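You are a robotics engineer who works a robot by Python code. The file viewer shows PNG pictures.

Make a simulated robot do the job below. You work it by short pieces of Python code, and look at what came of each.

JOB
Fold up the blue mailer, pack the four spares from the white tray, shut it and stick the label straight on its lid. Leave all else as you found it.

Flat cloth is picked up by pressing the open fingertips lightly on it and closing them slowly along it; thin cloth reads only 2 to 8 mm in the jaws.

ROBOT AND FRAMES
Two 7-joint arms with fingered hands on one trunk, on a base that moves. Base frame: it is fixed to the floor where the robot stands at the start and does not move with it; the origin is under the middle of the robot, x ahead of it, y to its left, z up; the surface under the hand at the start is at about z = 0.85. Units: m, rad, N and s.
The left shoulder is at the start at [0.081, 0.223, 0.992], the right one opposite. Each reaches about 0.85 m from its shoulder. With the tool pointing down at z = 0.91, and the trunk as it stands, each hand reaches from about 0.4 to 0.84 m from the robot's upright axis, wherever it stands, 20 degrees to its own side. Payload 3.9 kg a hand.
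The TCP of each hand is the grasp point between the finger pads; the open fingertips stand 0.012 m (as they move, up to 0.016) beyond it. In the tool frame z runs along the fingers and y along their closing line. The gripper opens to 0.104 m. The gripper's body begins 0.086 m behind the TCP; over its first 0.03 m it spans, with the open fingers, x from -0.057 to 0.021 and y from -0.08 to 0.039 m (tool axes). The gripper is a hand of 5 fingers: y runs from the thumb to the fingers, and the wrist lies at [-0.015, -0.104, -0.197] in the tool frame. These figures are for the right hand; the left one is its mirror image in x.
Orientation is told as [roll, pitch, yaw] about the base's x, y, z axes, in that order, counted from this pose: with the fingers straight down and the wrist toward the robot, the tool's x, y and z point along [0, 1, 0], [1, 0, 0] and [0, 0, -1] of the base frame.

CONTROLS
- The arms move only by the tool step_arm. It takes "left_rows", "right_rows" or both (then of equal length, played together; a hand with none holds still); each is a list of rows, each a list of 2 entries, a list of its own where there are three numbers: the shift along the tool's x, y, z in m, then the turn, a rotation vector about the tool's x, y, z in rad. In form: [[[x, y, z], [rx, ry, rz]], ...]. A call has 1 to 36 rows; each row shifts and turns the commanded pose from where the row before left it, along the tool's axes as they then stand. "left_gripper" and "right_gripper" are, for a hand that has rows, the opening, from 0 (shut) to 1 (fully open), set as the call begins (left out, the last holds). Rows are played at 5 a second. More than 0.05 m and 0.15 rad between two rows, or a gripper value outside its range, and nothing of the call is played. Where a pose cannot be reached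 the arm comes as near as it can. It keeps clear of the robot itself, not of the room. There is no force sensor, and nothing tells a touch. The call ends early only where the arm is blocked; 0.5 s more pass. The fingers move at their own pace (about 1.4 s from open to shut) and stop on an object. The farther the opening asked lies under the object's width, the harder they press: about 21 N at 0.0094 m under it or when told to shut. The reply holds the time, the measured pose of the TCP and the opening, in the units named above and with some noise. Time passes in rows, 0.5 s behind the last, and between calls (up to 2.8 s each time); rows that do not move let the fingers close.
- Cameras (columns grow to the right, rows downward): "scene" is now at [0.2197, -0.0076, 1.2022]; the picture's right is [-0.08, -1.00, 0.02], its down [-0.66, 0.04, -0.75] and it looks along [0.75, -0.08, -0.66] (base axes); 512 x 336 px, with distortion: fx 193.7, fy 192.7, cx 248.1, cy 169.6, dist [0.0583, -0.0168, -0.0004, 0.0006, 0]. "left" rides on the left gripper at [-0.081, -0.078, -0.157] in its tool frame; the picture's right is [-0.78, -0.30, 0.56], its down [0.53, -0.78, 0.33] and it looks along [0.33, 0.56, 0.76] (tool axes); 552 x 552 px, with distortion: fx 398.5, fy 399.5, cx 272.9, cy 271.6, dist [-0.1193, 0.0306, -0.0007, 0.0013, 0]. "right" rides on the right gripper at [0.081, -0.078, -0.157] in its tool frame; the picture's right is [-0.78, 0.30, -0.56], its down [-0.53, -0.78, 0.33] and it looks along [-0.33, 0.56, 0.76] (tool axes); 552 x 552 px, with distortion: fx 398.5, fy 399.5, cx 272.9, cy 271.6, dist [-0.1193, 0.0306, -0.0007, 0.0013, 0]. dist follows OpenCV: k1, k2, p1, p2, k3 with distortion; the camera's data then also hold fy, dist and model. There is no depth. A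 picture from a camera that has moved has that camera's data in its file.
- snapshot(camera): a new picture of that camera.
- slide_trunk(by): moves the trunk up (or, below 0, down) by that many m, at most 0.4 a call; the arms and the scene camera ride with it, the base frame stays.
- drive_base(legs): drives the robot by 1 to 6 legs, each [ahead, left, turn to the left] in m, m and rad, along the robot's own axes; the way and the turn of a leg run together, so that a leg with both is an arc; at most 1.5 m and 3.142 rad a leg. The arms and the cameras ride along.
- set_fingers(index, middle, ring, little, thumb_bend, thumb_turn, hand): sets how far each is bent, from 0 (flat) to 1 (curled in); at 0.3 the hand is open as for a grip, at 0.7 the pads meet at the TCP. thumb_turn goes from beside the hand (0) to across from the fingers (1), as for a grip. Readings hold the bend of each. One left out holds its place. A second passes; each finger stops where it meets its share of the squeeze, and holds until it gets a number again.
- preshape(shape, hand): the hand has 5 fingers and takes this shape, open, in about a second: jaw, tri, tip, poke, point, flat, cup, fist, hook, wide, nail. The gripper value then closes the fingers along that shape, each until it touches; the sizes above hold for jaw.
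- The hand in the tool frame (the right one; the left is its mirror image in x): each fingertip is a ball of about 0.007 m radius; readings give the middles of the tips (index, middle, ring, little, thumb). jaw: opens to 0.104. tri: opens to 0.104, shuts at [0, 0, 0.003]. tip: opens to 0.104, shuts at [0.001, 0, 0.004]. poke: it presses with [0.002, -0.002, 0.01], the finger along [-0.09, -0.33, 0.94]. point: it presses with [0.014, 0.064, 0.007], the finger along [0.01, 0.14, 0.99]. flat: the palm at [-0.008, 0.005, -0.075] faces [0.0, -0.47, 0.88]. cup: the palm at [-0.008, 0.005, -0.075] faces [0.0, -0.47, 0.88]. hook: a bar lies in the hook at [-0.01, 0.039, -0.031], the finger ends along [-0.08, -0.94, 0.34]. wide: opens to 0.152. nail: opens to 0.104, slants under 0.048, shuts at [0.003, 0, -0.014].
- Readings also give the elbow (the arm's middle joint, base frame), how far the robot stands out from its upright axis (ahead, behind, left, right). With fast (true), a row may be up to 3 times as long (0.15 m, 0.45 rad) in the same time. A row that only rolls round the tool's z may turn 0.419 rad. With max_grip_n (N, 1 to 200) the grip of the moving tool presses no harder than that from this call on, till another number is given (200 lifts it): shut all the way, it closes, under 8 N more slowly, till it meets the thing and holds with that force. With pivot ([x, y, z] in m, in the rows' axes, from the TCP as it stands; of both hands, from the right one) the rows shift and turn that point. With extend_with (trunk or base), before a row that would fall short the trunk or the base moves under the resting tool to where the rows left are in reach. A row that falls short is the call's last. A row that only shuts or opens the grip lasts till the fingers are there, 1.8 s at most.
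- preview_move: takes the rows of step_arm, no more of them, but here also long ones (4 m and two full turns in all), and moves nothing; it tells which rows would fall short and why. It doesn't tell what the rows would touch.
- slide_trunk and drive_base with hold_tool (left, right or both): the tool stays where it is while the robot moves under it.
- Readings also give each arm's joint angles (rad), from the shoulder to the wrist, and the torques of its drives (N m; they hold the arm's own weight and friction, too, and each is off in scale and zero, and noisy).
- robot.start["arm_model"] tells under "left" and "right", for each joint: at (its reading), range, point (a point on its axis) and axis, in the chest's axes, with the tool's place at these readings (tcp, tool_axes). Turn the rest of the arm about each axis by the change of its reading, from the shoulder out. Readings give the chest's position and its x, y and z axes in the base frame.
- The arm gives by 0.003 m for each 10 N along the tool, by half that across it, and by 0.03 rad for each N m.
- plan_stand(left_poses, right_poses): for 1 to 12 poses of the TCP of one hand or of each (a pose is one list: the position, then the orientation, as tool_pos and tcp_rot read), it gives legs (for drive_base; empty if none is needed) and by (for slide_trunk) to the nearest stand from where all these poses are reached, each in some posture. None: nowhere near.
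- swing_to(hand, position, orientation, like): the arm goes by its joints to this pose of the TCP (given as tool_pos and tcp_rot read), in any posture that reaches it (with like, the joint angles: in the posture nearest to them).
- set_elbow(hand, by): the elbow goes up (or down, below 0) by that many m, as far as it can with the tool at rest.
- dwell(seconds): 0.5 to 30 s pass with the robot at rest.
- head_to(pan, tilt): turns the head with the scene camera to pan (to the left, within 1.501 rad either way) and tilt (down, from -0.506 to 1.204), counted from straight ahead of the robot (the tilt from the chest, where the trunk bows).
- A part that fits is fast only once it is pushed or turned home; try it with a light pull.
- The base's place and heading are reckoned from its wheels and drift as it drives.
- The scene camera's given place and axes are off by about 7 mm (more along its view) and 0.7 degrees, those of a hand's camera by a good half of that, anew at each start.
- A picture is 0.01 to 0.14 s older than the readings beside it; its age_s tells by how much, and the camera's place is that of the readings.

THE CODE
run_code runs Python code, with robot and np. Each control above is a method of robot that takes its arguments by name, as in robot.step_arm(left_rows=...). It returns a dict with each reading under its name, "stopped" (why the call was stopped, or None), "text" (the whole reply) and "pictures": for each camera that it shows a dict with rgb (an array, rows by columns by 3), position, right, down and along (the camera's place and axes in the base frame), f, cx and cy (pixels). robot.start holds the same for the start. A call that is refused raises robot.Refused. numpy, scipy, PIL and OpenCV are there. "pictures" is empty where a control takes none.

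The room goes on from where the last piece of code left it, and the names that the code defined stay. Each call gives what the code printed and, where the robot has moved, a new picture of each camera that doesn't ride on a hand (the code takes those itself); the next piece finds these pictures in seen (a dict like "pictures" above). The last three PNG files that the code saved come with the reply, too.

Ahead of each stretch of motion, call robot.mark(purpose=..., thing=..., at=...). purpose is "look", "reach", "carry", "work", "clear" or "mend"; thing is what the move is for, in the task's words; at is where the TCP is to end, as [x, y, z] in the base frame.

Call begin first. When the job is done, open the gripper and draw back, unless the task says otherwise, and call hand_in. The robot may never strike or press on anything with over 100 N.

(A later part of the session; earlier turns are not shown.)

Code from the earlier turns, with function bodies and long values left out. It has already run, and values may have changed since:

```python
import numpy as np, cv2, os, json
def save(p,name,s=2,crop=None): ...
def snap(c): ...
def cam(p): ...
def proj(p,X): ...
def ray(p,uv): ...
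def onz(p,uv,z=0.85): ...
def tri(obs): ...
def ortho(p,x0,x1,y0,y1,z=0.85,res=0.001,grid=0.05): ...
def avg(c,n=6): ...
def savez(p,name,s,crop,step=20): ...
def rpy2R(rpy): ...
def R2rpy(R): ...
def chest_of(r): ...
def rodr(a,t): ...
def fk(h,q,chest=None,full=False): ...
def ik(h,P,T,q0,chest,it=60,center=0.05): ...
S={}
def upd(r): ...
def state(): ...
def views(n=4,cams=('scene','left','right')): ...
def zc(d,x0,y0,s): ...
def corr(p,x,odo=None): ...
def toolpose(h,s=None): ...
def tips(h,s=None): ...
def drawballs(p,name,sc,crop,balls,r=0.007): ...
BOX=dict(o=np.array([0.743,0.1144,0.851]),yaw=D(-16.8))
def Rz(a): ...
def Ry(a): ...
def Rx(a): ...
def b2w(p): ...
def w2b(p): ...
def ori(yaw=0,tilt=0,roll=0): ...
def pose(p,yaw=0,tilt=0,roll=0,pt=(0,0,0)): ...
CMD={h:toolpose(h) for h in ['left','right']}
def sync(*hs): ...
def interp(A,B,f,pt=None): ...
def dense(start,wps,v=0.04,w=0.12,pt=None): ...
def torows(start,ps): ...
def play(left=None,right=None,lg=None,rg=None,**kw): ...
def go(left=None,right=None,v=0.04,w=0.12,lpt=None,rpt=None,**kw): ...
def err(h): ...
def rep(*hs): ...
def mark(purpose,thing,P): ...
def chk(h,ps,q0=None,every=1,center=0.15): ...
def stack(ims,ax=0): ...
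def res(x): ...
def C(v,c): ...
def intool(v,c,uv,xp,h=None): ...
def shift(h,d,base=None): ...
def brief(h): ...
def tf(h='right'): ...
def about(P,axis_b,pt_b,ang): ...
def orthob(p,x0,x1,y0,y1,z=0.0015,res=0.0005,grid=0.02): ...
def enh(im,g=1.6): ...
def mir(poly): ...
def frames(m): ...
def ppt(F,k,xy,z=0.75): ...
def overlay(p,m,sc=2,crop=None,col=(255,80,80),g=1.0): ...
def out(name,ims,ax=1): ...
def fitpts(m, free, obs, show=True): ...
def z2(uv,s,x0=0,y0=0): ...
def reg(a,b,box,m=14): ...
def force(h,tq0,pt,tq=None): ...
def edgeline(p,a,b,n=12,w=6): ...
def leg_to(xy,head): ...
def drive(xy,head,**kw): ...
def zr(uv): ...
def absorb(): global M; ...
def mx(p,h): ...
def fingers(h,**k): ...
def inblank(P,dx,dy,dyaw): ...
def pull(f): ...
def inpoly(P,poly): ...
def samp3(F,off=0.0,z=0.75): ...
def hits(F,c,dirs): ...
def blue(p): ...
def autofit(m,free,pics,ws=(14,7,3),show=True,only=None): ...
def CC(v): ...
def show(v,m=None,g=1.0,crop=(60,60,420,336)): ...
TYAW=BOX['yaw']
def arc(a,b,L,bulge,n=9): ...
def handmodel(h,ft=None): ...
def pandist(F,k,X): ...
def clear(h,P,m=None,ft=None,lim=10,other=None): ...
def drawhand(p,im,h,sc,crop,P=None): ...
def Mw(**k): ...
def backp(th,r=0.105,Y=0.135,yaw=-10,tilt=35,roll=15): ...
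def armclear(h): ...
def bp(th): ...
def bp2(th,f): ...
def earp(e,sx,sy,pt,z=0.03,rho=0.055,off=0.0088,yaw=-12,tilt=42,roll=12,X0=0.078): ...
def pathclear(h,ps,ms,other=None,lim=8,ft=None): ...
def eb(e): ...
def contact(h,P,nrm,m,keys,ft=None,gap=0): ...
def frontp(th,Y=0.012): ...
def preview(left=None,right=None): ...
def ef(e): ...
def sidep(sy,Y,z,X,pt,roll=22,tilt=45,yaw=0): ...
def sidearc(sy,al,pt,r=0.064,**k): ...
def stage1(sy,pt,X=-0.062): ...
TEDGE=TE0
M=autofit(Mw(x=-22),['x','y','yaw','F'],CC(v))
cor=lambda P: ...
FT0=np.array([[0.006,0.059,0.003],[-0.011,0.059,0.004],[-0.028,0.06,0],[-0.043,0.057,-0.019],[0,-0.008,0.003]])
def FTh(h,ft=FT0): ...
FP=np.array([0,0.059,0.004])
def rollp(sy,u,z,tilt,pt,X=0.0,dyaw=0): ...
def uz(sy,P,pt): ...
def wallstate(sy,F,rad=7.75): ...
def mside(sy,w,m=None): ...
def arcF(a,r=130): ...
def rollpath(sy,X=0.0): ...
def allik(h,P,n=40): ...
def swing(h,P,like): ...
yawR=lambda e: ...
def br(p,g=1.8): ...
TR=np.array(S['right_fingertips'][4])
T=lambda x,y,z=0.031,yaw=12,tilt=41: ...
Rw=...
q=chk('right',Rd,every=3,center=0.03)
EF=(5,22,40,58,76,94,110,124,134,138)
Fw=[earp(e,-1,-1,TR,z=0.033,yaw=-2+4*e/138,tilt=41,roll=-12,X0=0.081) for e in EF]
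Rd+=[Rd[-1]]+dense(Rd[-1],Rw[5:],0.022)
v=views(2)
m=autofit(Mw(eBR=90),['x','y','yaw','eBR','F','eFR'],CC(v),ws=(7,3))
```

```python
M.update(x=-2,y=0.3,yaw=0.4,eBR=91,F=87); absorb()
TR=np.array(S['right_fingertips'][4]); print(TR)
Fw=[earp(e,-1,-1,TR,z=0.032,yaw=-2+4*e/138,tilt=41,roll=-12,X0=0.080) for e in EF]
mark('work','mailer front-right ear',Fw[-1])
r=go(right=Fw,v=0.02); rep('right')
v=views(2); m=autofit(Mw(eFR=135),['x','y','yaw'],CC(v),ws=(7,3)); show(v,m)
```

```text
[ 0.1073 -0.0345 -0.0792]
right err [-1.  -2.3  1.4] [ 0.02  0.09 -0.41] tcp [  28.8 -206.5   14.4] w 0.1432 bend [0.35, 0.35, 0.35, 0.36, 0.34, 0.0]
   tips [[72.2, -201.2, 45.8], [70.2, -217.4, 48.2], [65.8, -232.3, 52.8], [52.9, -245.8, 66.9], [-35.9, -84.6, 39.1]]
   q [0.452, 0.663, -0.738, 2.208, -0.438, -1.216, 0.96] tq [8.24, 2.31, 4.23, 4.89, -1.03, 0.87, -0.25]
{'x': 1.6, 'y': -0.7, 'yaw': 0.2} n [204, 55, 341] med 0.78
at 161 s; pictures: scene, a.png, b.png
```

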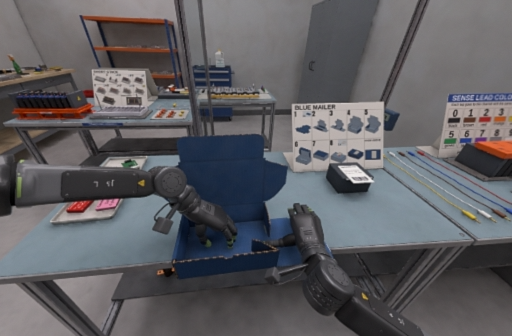

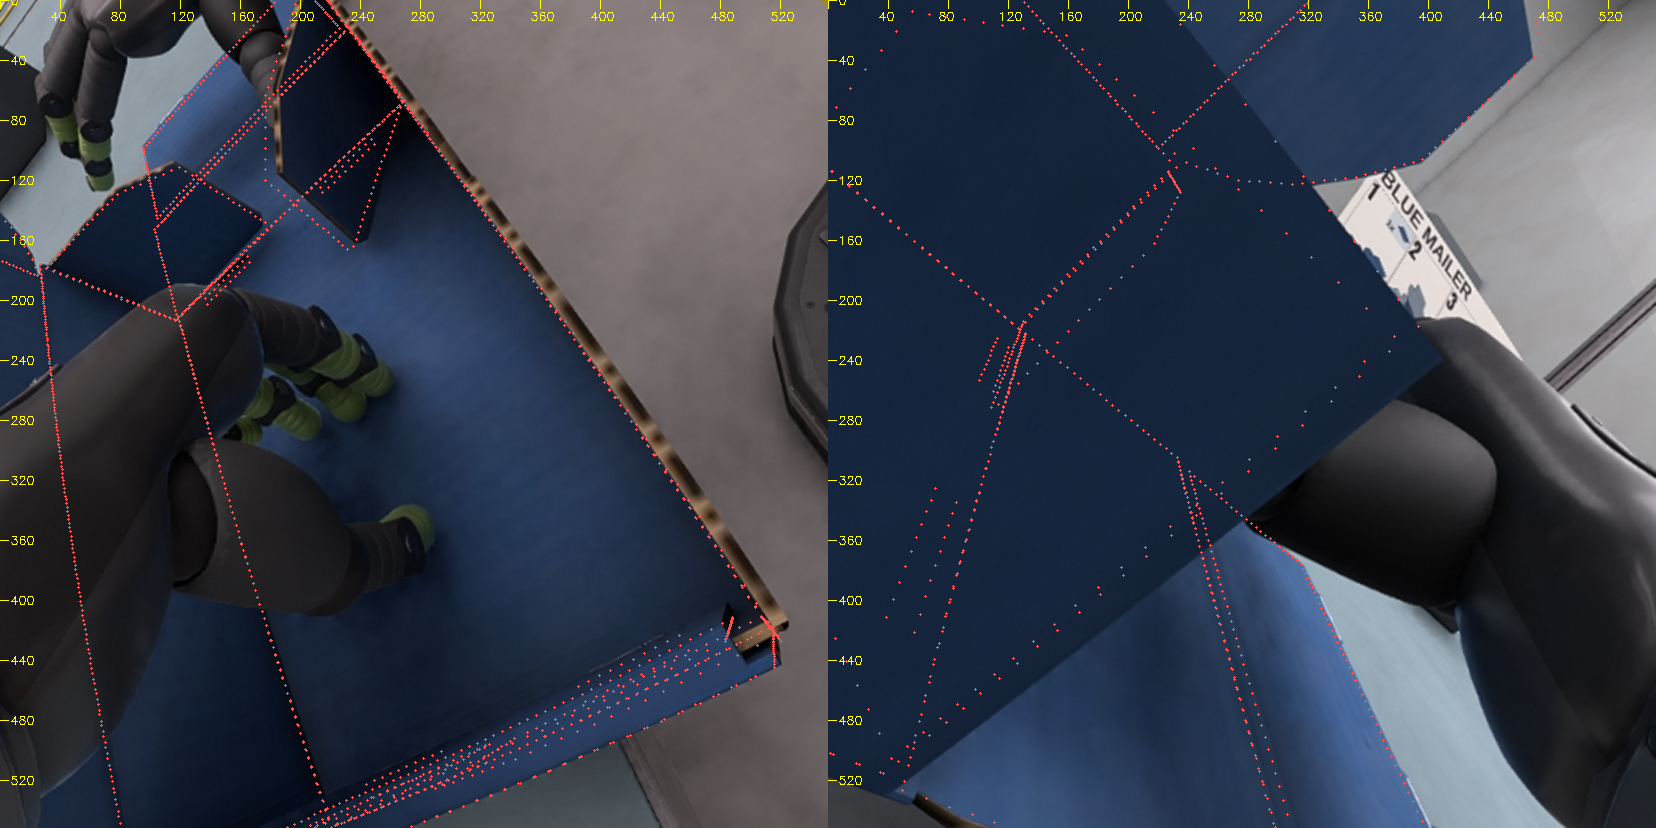

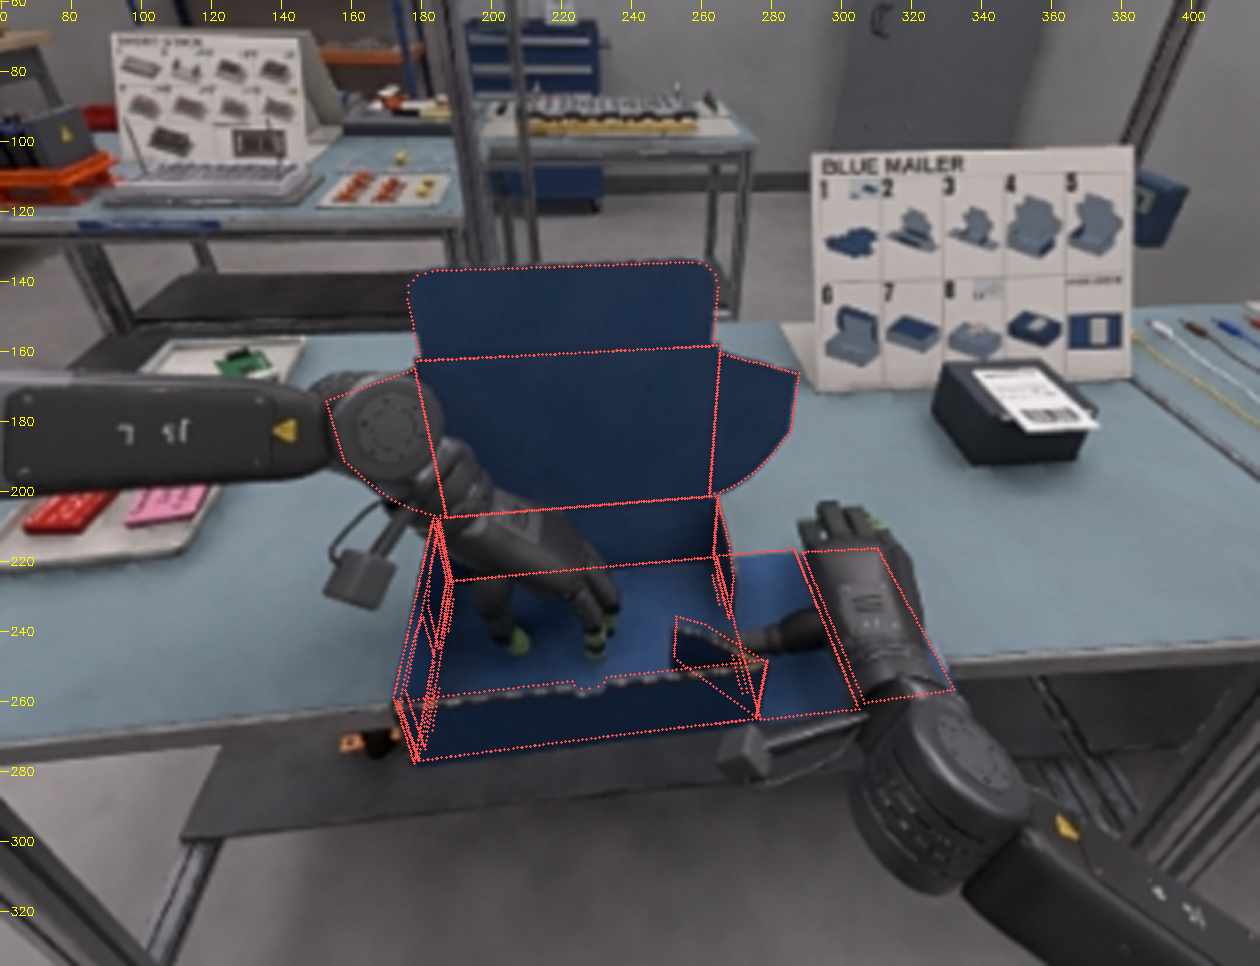

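```python
M.update(x=0.8,y=-0.3,yaw=0.1,eFR=91); absorb()
TR=np.array([0.1075,-0.0345,-0.081])
T=lambda x,y,z,yaw=0,tilt=41,roll=-12: pose([x,y,z],yaw,tilt,roll,pt=TR)
Rw=[T(-0.034,-0.115,0.036,2),T(-0.036,-0.16,0.037,1),T(-0.05,-0.24,0.036,0,43,-18),T(-0.064,-0.30,0.026,0,45,-22)]
Rd=dense(CMD['right'],Rw,0.035); print(pathclear('right',Rd[2:],M,lim=14))
mark('reach','mailer right side wall',Rd[-1])
r=play(right=Rd); rep('right'); print(S['right_fingertips'][4])
v=views(2); m=autofit(M,['x','y','yaw','eBR','F','eFR'],CC(v),ws=(7,3)); show(v,m)
```

```text
{}
right err [-1.1 -1.1 -0.6] [0.32 0.14 0.3 ] tcp [ -16.1 -431.2   25.2] w 0.1424 bend [0.35, 0.35, 0.35, 0.36, 0.35, 0.08]
   tips [[25.5, -427.9, 59.1], [21.1, -443.3, 63.2], [14.3, -456.7, 69.1], [-1.2, -466.5, 83.7], [-64.9, -302.6, 25.1]]
   q [-0.072, 1.36, -0.33, 2.199, -0.538, -0.977, 1.557] tq [4.92, 11.44, 6.37, 1.26, -1.13, -0.29, -0.39]
[0.1069, -0.0347, -0.0792]
{'x': -3.0, 'y': 0.5, 'yaw': 0.3, 'eBR': 89.9, 'F': 87.8, 'eFR': 91.0} n [225, 390] med 0.3
at 164 s; pictures: scene, a.png, b.png
```

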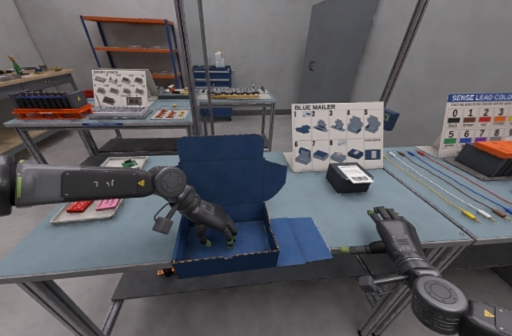

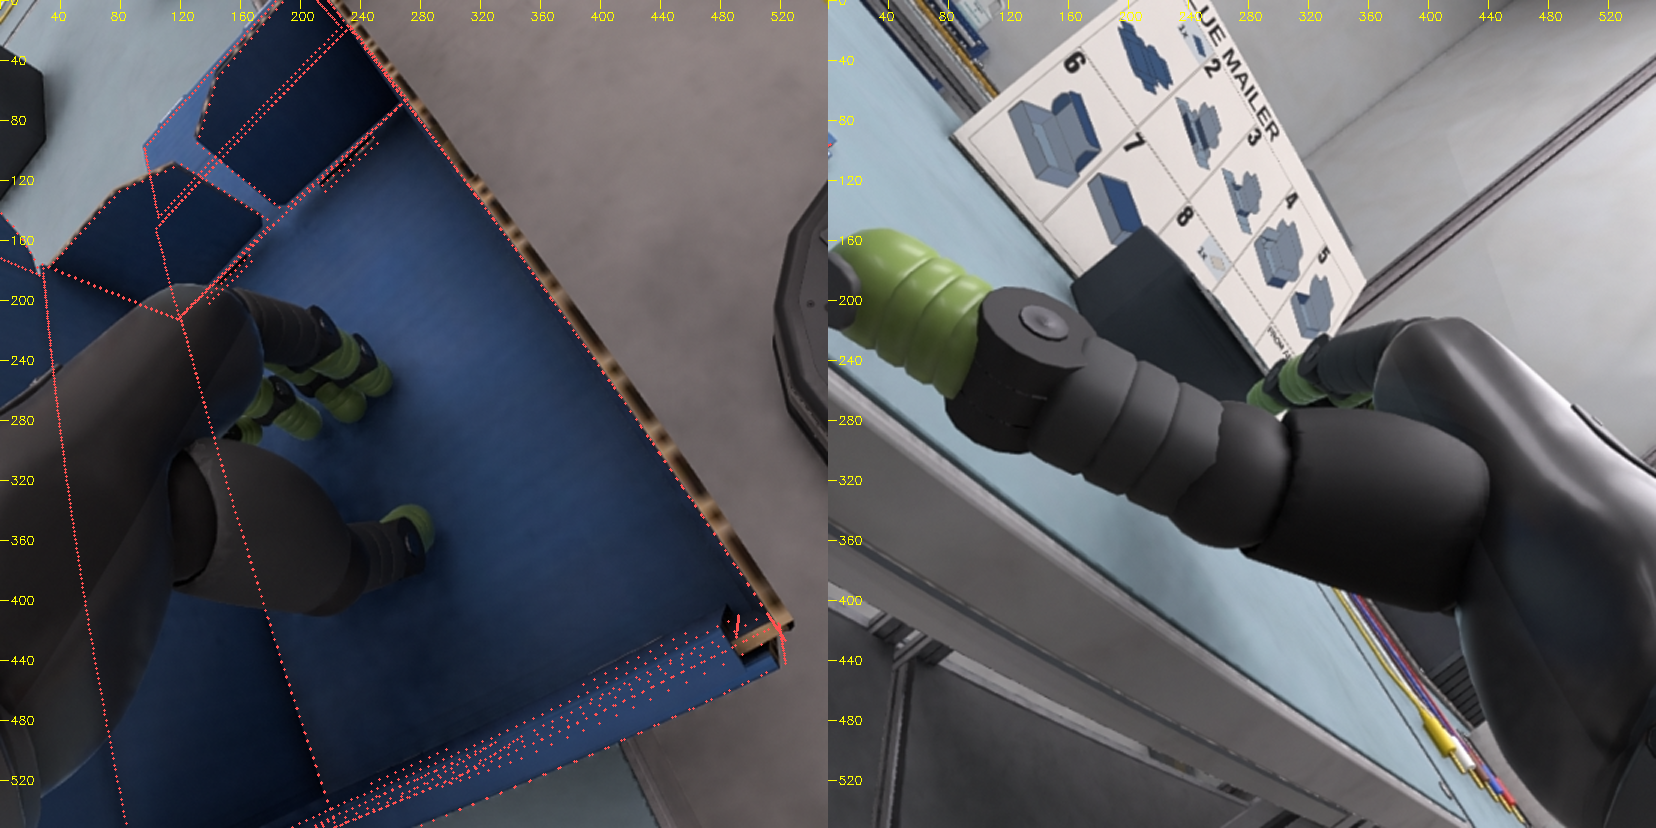

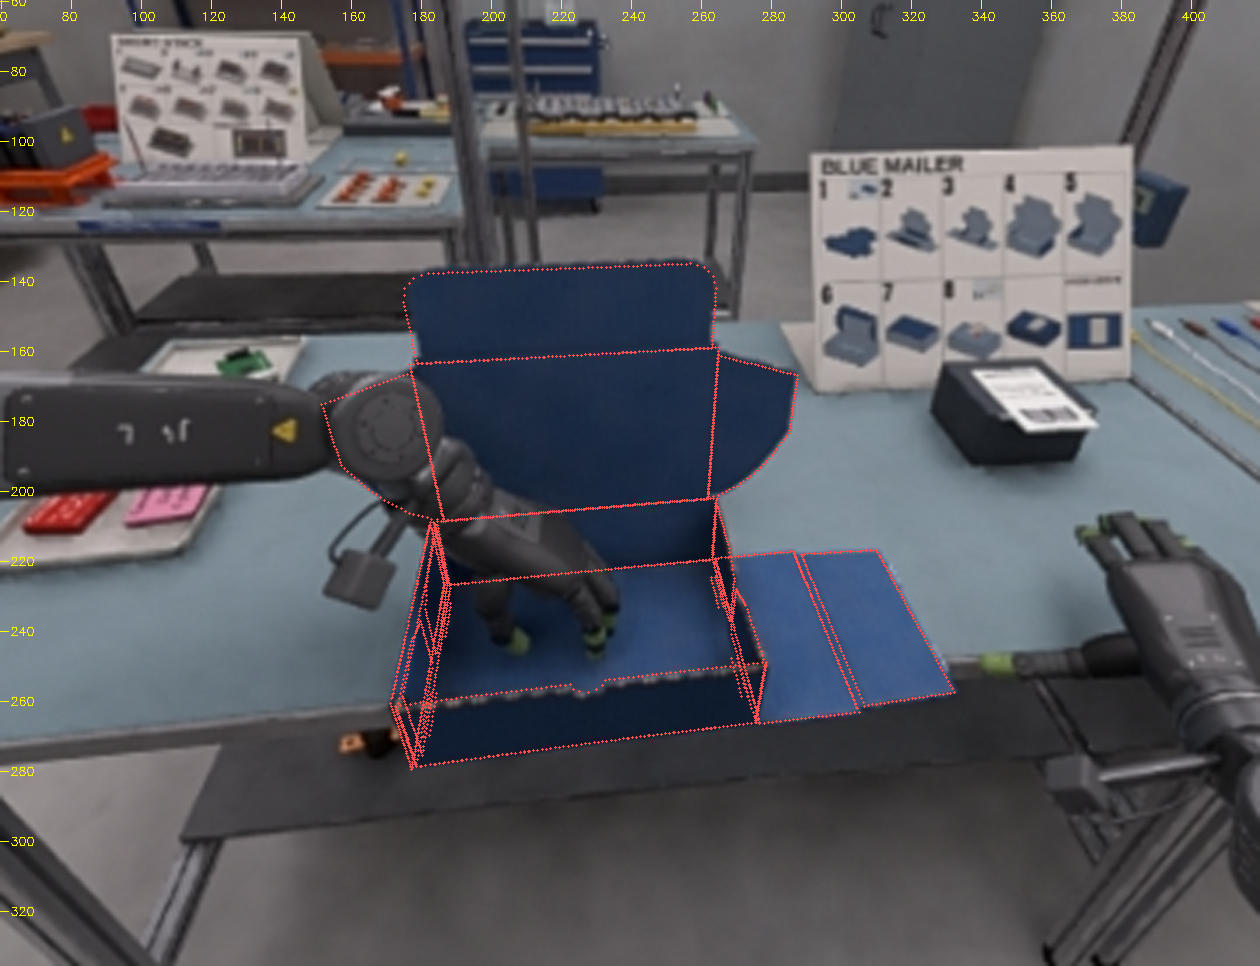

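```python
M.update({k:m[k] for k in ('x','y','yaw','F','eBR','eFR')}); absorb()
pR=C(v,'right')
for uv in ((2,252),(120,343),(260,447),(400,548)): print(np.round(w2b(onz(pR,np.array(uv,float),BOX['o'][2])),4))
print(w2b(TEDGE),np.degrees(TYAW-BOX['yaw']))
TR=np.array(S['right_fingertips'][4])
pre,up=stage1(-1,TR,X=-0.063)
print(pathclear('right',dense(CMD['right'],pre,0.01),M,lim=14))
for P,a in zip(up,(3,9,19,28,42,56,69,80,87,90)): print(a,clear('right',P,Mw(oR=a),lim=10))
chk('right',pre+up,every=3,center=0.03)
out('a.png',savez(pR,'tmp.jpg',2,(0,200,552,552),20))
```

```text
[-0.0483 -0.311   0.    ]
[-0.0503 -0.3535  0.    ]
[-0.0566 -0.4309  0.    ]
[-0.0751 -0.5886  0.    ]
[-0.03100188 -0.00018441  0.        ] -2.257219126913624
{'thumb:iR': (-3, 7), 'thumbtip:iR': (5, 6), 'thumbtip:table': (13, 2)}
3 {'thumb:iR': -10, 'thumbtip:iR': 3}
9 {'thumb:iR': -9, 'thumbtip:iR': 0}
19 {'thumb:iR': -6, 'thumbtip:iR': 3, 'thumbtip:sR': 5, 'thumbtip:oR': 8}
28 {'palm:iR': -1, 'thumbtip:oR': 1, 'thumb:oR': 2, 'thumb:sR': 2, 'thumb:iR': 2, 'thumbtip:sR': 7}
42 {'thumbtip:oR': 1, 'thumb:oR': 5, 'thumb:sR': 5, 'thumbtip:sR': 7, 'thumb:iR': 7}
56 {'thumbtip:oR': 1, 'thumb:oR': 7, 'thumbtip:sR': 7, 'thumb:sR': 8}
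69 {'thumbtip:oR': 1, 'thumbtip:sR': 7, 'thumb:oR': 9, 'thumb:sR': 10}
80 {'thumbtip:oR': 0, 'thumbtip:sR': 7, 'thumb:oR': 10}
87 {'thumbtip:oR': 0, 'thumbtip:sR': 7, 'thumbtip:eFR': 8, 'thumb:oR': 10}
90 {'thumbtip:oR': 0, 'thumbtip:eFR': 5, 'thumbtip:sR': 7}
0 [-0.04  1.31 -0.35  2.2  -0.54 -0.97  1.51] e 0.0000 m 0.32 elbow [-0.46 -0.53  0.16] wrist [-0.22 -0.37  0.08]
3 [ 0.01  1.13 -0.43  2.17 -0.64 -0.99  1.41] e 0.0000 m 0.35 elbow [-0.46 -0.51  0.1 ] wrist [-0.22 -0.33  0.05]
6 [ 0.15  1.01 -0.49  2.25 -0.53 -1.03  1.23] e 0.0000 m 0.27 elbow [-0.44 -0.49  0.07] wrist [-0.21 -0.29  0.07]
9 [ 0.31  0.91 -0.55  2.23 -0.39 -1.    1.13] e 0.0000 m 0.28 elbow [-0.4  -0.47  0.05] wrist [-0.19 -0.27  0.1 ]
12 [ 0.39  0.82 -0.59  2.22 -0.34 -1.01  1.07] e 0.0000 m 0.29 elbow [-0.38 -0.45  0.03] wrist [-0.18 -0.24  0.11]
13 [ 0.39  0.81 -0.59  2.22 -0.34 -1.02  1.06] e 0.0000 m 0.29 elbow [-0.38 -0.45  0.03] wrist [-0.18 -0.24  0.11]
at 164 s; pictures: a.png
```

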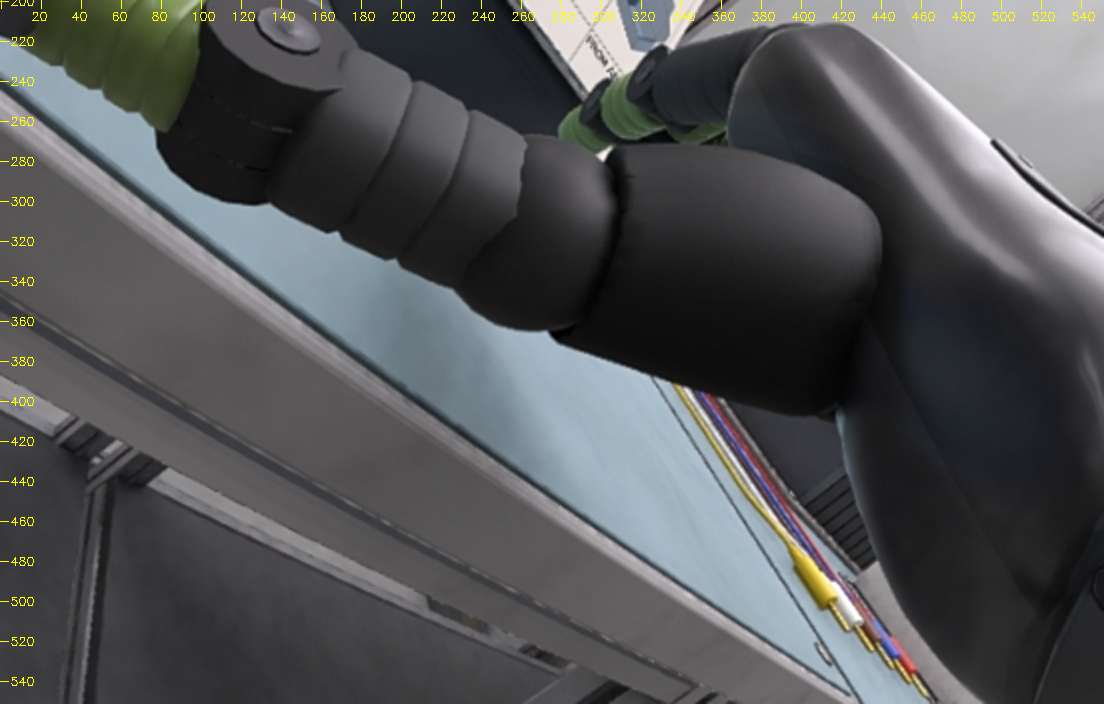

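```python
pre,up=stage1(-1,TR,X=-0.0645)
pre[2]=shift('right',[0,0,-0.002],pre[2]); pre[3]=shift('right',[0,0,-0.002],pre[3])
a=dense(CMD['right'],pre[1:3],0.016,0.12,TR); a+=[a[-1]]+dense(a[-1],[pre[3]],0.012)
mark('work','mailer right side wall',up[4])
r=play(right=a+dense(a[-1],up[:5],0.016,0.12,TR)); rep()
v=views(2); m=autofit(Mw(oR=38),['x','y','yaw','oR'],CC(v)); show(v,m)
```

```text
left err [-0.4 -2.5  8.5] [-1.48 -0.4   0.02] tcp [-2.1 46.3 20. ] w 0.0455 bend [0.35, 0.36, 0.35, 0.36, 0.71, 1.0]
   tips [[-10.7, -5.4, 9.9], [5.6, -4.3, 10.7], [22.9, -7.4, 12.7], [39.1, -8.2, 30.9], [-0.7, 53.7, 19.0]]
   q [2.012, 0.49, -2.145, 1.623, -0.85, 0.749, 2.302] tq [7.41, -1.71, 1.49, -0.67, -0.81, 0.37, -0.01]
right err [-0.7 -0.7  0.2] [-0.62 -0.38  0.2 ] tcp [  14.7 -298.9   22.5] w 0.1464 bend [0.35, 0.35, 0.35, 0.36, 0.25, 0.0]
   tips [[55.6, -294.3, 57.1], [53.0, -310.4, 59.6], [47.8, -325.1, 64.0], [33.5, -338.1, 77.3], [-52.7, -174.6, 39.7]]
   q [0.255, 0.948, -0.553, 2.246, -0.466, -1.016, 1.175] tq [6.75, 6.78, 6.07, 3.47, -1.3, 0.4, -0.04]
{'x': 0.0, 'y': -0.1, 'yaw': -0.1, 'oR': 46.6} n [215, 137, 388] med 0.41
at 168 s; pictures: scene, a.png, b.png
```

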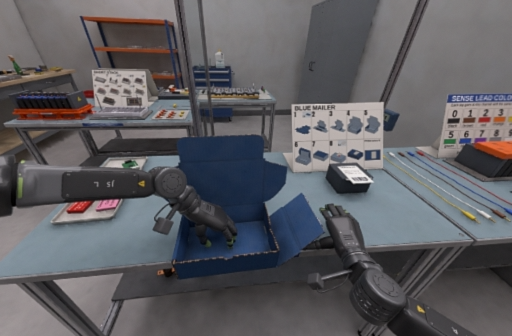

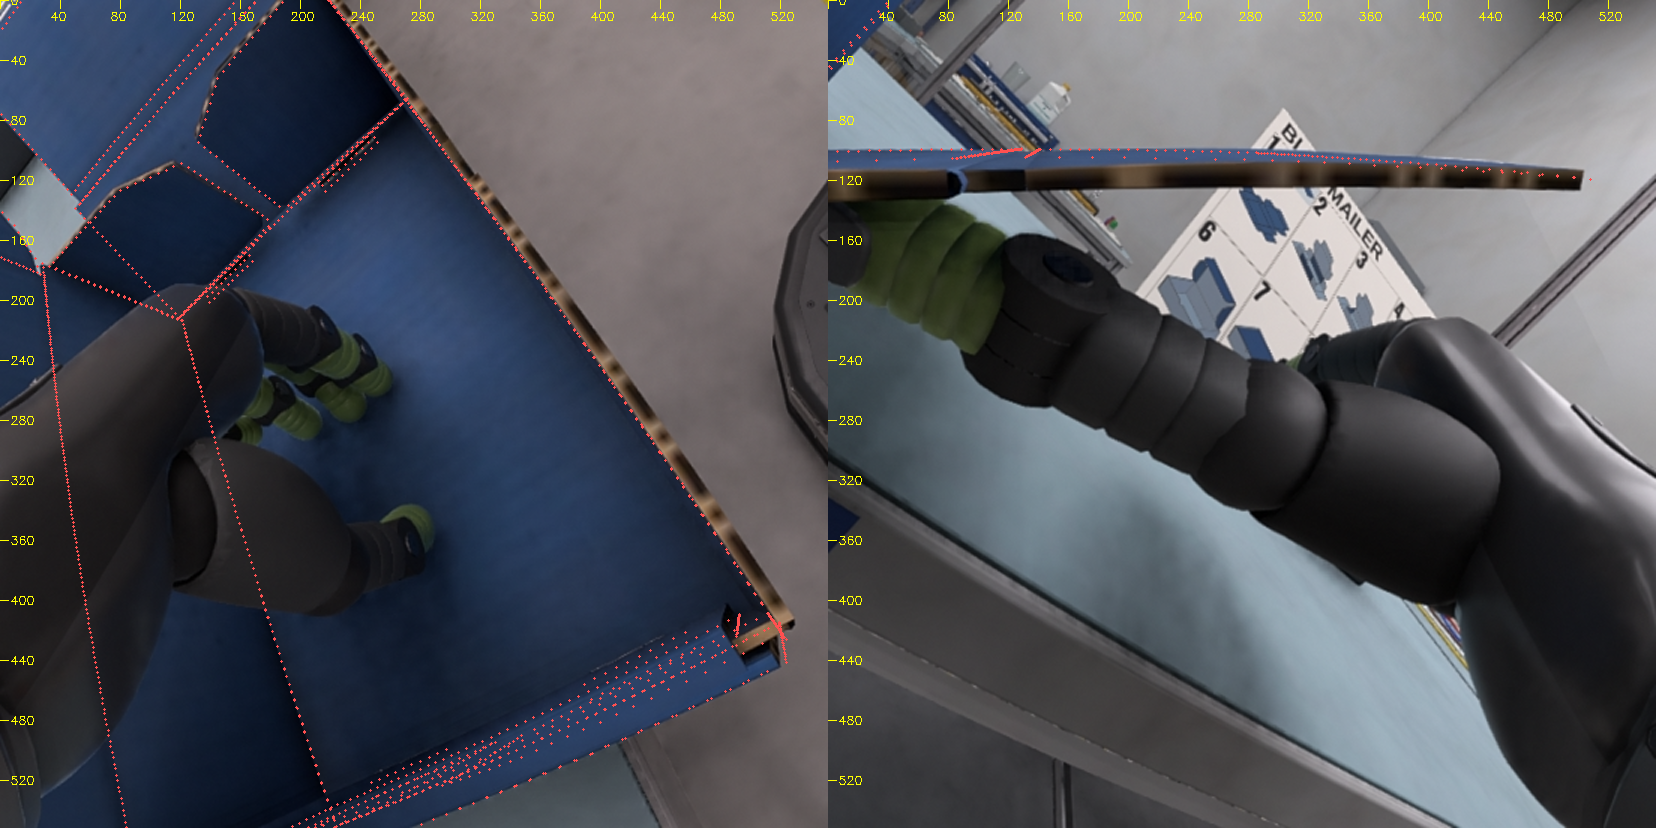

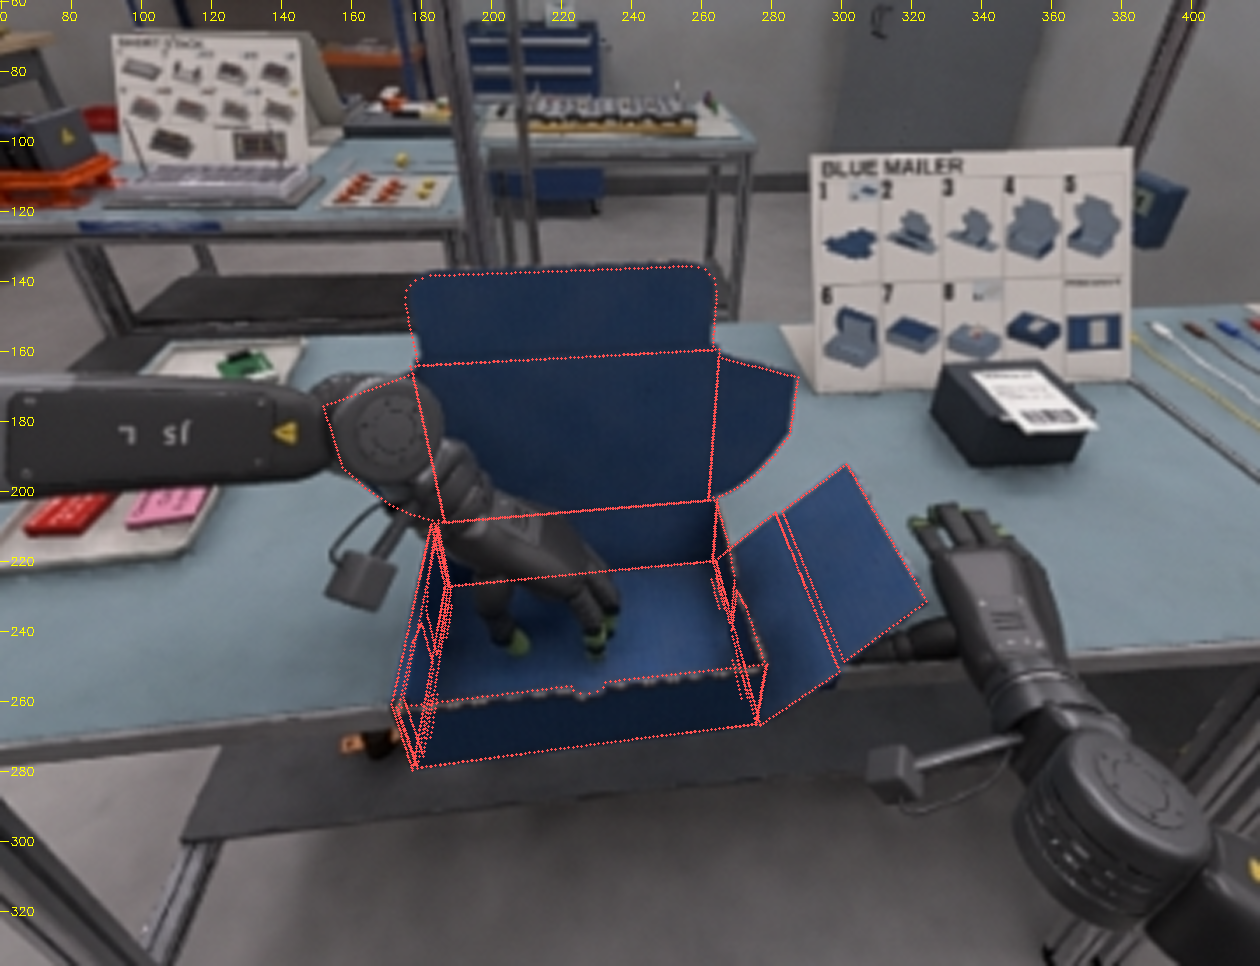

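```python
TR=np.array(S['right_fingertips'][4]); print(TR)
ups=[sidearc(-1,a,TR,r=0.061,X=-0.05+0.014*f,roll=15-9*f) for a,f in zip((57,69,80,87,90,90),(0.6,0.9,1,1,1,1))]
A=pose([0.025,-0.335,0.055],10,38,-3)
relp=[sidearc(-1,72,TR,r=0.061,X=-0.036,roll=7),sidearc(-1,55,TR,r=0.061,X=-0.038,roll=9),pose([-0.045,-0.205,0.052],2,43,-8,pt=TR),A]
a=dense(CMD['right'],ups,0.014,0.12,TR)
mark('work','mailer right side wall',ups[-1])
r=play(right=a); print(np.round(w2b(tips('right')[4])*1000,1)); v0=views(1,('scene',)); m=autofit(Mw(oR=88),['x','y','yaw','oR'],CC(v0))
if m['oR']>84:
    mark('reach','mailer right inner wall',A)
    r=go(right=relp,v=0.025,rpt=TR); rep('right')
v=views(2); m=autofit(Mw(oR=50),['x','y','yaw','oR'],CC(v)); show(v,m)
```

```text
[ 0.1085 -0.0339 -0.0858]
[ -31.4 -133.5   56.9]
{'x': 0.4, 'y': -0.3, 'yaw': 0.0, 'oR': 91.7} n [361] med 0.32
right err [-1.2 -1.1  0.4] [0.21 0.22 0.18] tcp [  23.8 -336.1   55.4] w 0.1421 bend [0.35, 0.35, 0.35, 0.36, 0.29, 0.04]
   tips [[66.9, -323.7, 85.0], [69.2, -340.0, 85.4], [68.8, -355.9, 88.3], [60.8, -373.7, 101.3], [-67.5, -238.8, 92.3]]
   q [0.335, 1.358, -0.476, 2.152, 0.087, -0.522, 1.225] tq [6.69, 11.51, 7.07, 0.68, -0.76, 0.42, -0.35]
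{'x': 0.1, 'y': -0.0, 'yaw': -0.0, 'oR': 53.5} n [212, 32, 385] med 0.31
at 171 s; pictures: scene, a.png, b.png
```

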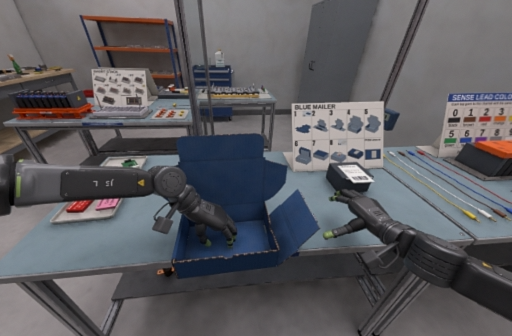

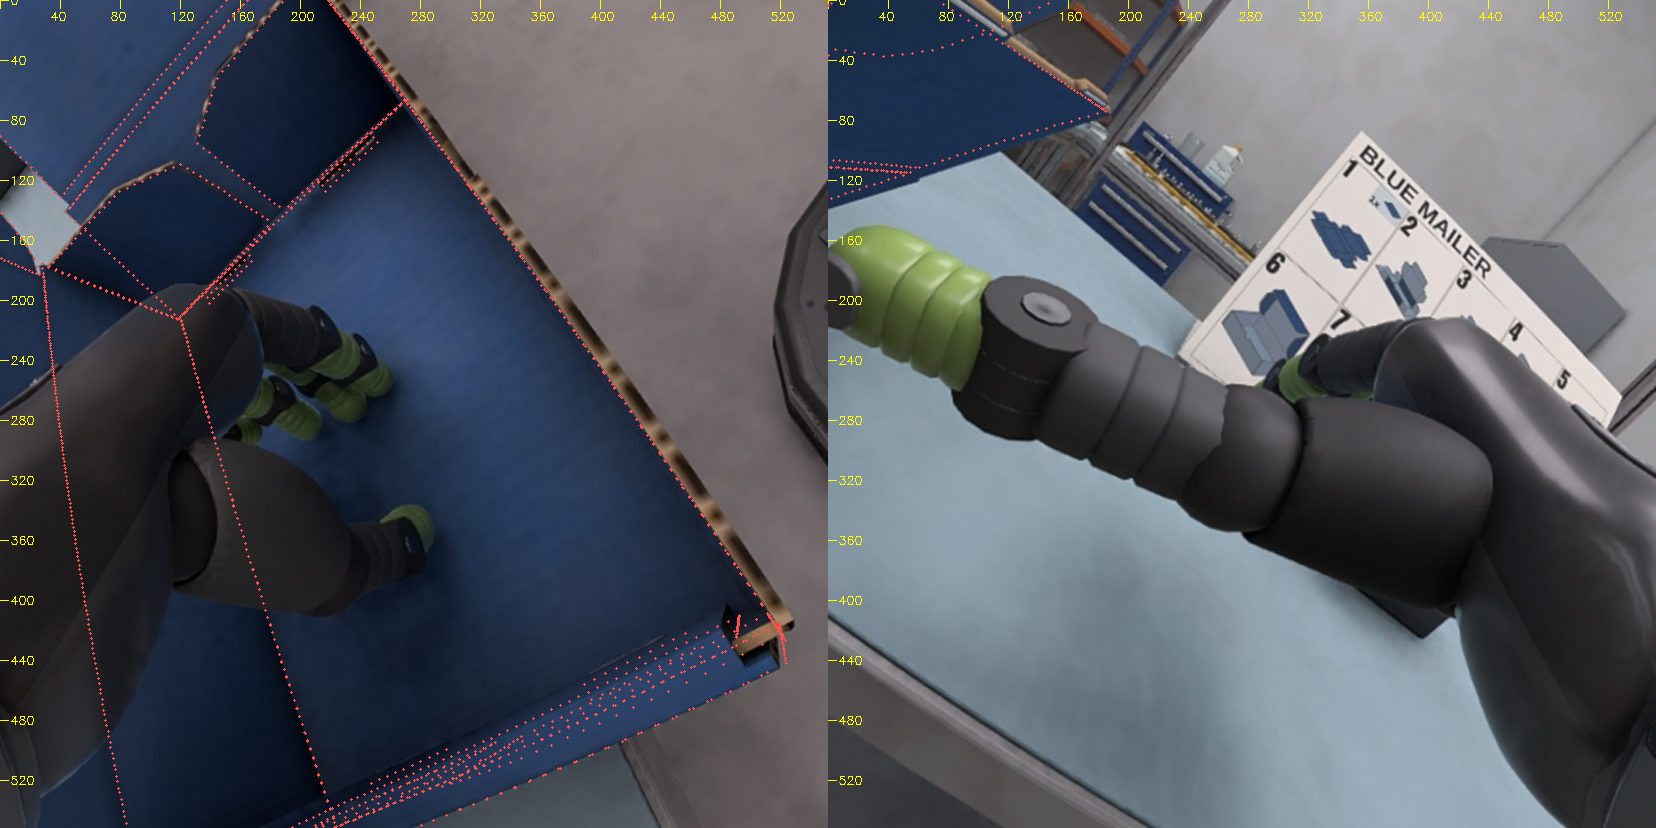

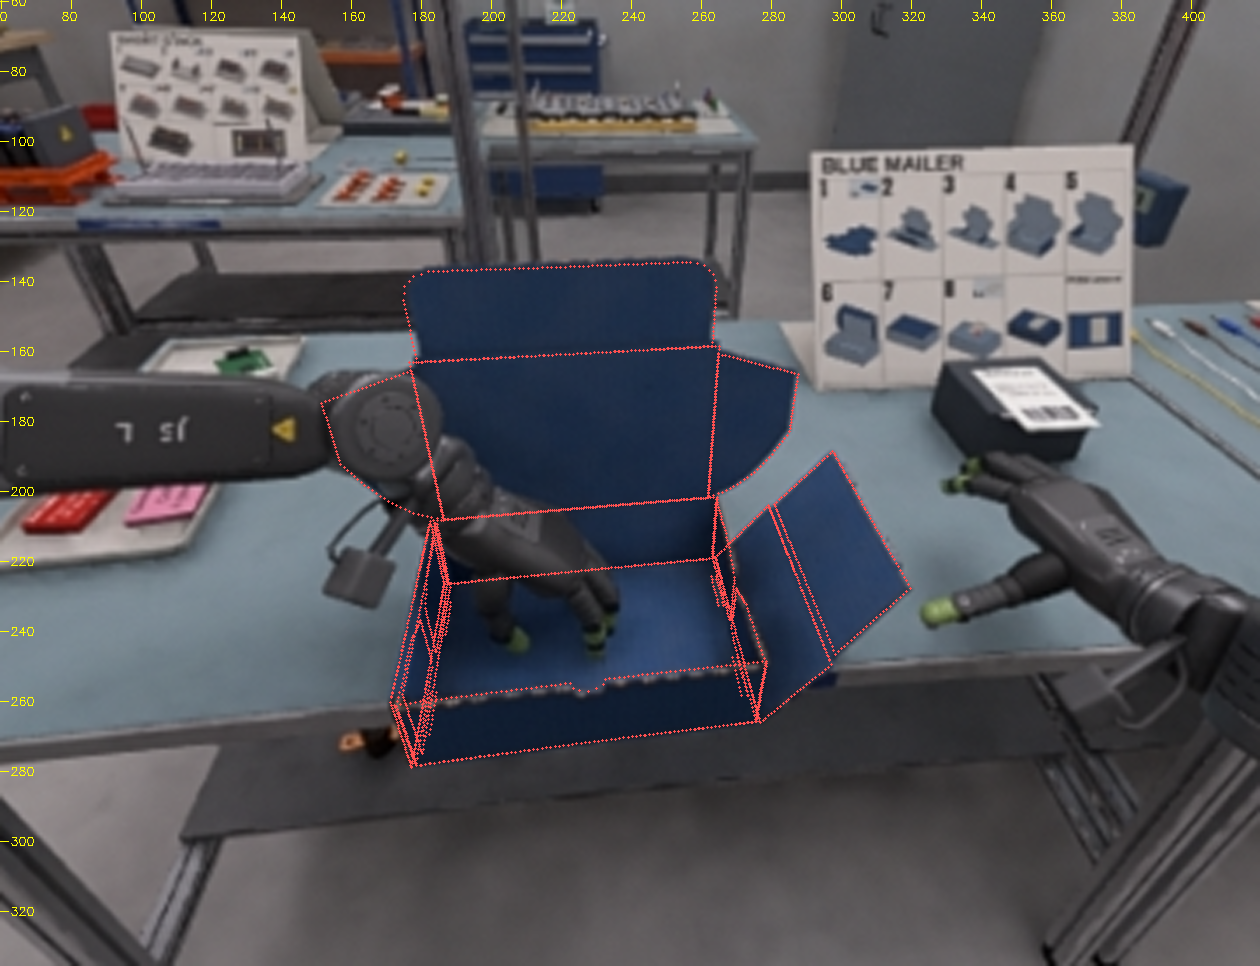

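```python
M['oR']=53.5
qA=np.array(S['right_joint angles'])
for (x,y,z,yw,tl) in ((0.008,-0.30,0.073,66,41),(0.008,-0.30,0.073,66,46),(0.008,-0.30,0.073,66,50)):
  for dq in (0,0.5):
    B=pose([x,y,z],yw,tl,0)
    q0=qA.copy(); q0[5]=0.9; q0[3]=1.45; q0[0]+=dq; q0[2]-=dq
    qB,e,m_,_=ik('right',B[0],B[1],q0,chest_of(S),center=0.0); 
    ps=[fk('right',qA+(qB-qA)*f,chest_of(S))[:2] for f in np.linspace(0,1,11)]
    print(tl,qB.round(2),round(e,4),'z',[int(w2b(p[0])[2]*1000) for p in ps],'xmax',max(w2b(p[0])[0] for p in ps).round(3),pathclear('right',ps,M,lim=25,ft=FT0))
TH=np.array([0,-0.0075,0.002])
up2,ro=rollpath(-1,X=-0.004)
q=chk('right',up2+ro+[rollp(-1,-8.5,31,-19,TH,-0.004)],qB,every=2,center=0.03)
```

```text
41 [ 0.84  1.19 -0.75  1.49 -0.53  1.02  1.7 ] 0.0 z [56, 72, 85, 95, 102, 104, 104, 99, 92, 83, 72] xmax 0.056 {}
41 [ 1.07  1.25 -1.09  1.49 -0.36  0.97  1.59] 0.0 z [56, 66, 75, 82, 86, 89, 89, 87, 83, 78, 72] xmax 0.054 {}
46 [ 0.78  1.17 -0.72  1.47 -0.43  1.03  1.61] 0.0 z [56, 69, 81, 89, 95, 98, 98, 95, 89, 81, 72] xmax 0.057 {}
46 [ 1.01  1.24 -1.06  1.47 -0.25  0.99  1.48] 0.0 z [56, 63, 70, 75, 79, 81, 82, 81, 79, 76, 72] xmax 0.053 {}
50 [ 0.73  1.15 -0.69  1.44 -0.36  1.05  1.54] 0.0 z [56, 68, 77, 85, 91, 94, 94, 91, 87, 80, 73] xmax 0.057 {}
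50 [ 0.96  1.23 -1.04  1.44 -0.16  1.02  1.41] 0.0 z [56, 61, 66, 70, 73, 75, 76, 76, 76, 74, 72] xmax 0.053 {}
0 [ 1.15  0.97 -1.13  1.13 -0.39  1.48  1.46] e 0.0000 m 0.53 elbow [-0.29 -0.49  0.16] wrist [ 0.01 -0.48  0.11]
2 [ 1.14  0.96 -1.11  1.27 -0.32  1.36  1.5 ] e 0.0000 m 0.65 elbow [-0.29 -0.48  0.15] wrist [ 0.01 -0.44  0.13]
4 [ 1.11  0.91 -1.11  1.36 -0.29  1.23  1.49] e 0.0000 m 0.78 elbow [-0.28 -0.47  0.14] wrist [ 0.01 -0.39  0.12]
6 [ 1.09  0.85 -1.12  1.4  -0.29  1.14  1.47] e 0.0000 m 0.87 elbow [-0.27 -0.46  0.13] wrist [ 0.01 -0.35  0.1 ]
8 [ 1.39  0.89 -1.35  1.54 -0.65  1.03  1.83] e 0.0000 m 0.98 elbow [-0.25 -0.47  0.19] wrist [ 0.01 -0.32  0.19]
10 [ 1.66  0.79 -1.56  1.6  -0.98  1.07  2.18] e 0.0000 m 0.82 elbow [-0.22 -0.45  0.25] wrist [ 0.01 -0.25  0.25]
12 [ 1.79  0.66 -1.69  1.6  -1.17  1.17  2.39] e 0.0000 m 0.61 elbow [-0.19 -0.42  0.28] wrist [ 0.01 -0.19  0.27]
13 [ 1.8   0.58 -1.76  1.58 -1.27  1.2   2.48] e 0.0000 m 0.52 elbow [-0.18 -0.39  0.28] wrist [ 0.01 -0.16  0.25]
at 171 s; pictures: none, as the robot has not moved
```

```python
B=pose([0.008,-0.30,0.073],66,46,0)
q0=qA.copy(); q0[5]=0.9; q0[3]=1.45; q0[0]+=0.5; q0[2]-=0.5
qB,e,m_,_=ik('right',B[0],B[1],q0,chest_of(S),center=0.0)
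St=rollp(-1,*arcF(50,134),47,FP,-0.002)
mark('reach','mailer right inner wall',St)
r=fingers('right',index=0.3,middle=0.3,ring=0.3,little=0.3,thumb_bend=0.7,thumb_turn=1.0)
r=swing('right',B,qB); print(S['right_joint angles'],S['right_bend'])
r=go(right=[St],v=0.02,w=0.09); rep('right'); print(S['right_fingertips'])
v=views(2); show(v)
```

```text
right [0.31, 0.3, 0.3, 0.29, 0.75, 0.3] [[0.0066, 0.0566, 0.0025], [-0.0105, 0.0593, 0.0043], [-0.0268, 0.0596, 0.0002], [-0.0446, 0.0569, -0.0193], [0.0718, -0.0004, -0.0243]]
[0.977, 1.241, -1.019, 1.477, -0.258, 0.99, 1.491] [0.31, 0.3, 0.3, 0.3, 0.75, 0.37]
right err [ 0.8  0.3 -1.2] [0.1  0.16 0.03] tcp [  -1.2 -258.5   56. ] w 0.0739 bend [0.31, 0.3, 0.3, 0.3, 0.34, 0.48]
   tips [[-7.7, -218.1, 95.8], [9.4, -214.9, 96.5], [25.7, -217.7, 99.4], [43.6, -233.9, 110.7], [-58.5, -274.0, 49.8]]
   q [1.115, 0.963, -1.077, 1.162, -0.384, 1.464, 1.478] tq [12.87, 4.55, 7.13, 0.32, 0.79, -0.03, -0.38]
[[0.0066, 0.0566, 0.0025], [-0.0105, 0.0593, 0.0043], [-0.0268, 0.0596, 0.0002], [-0.0446, 0.0569, -0.0193], [0.0573, -0.0152, -0.007]]
at 177 s; pictures: scene, a.png, b.png
```

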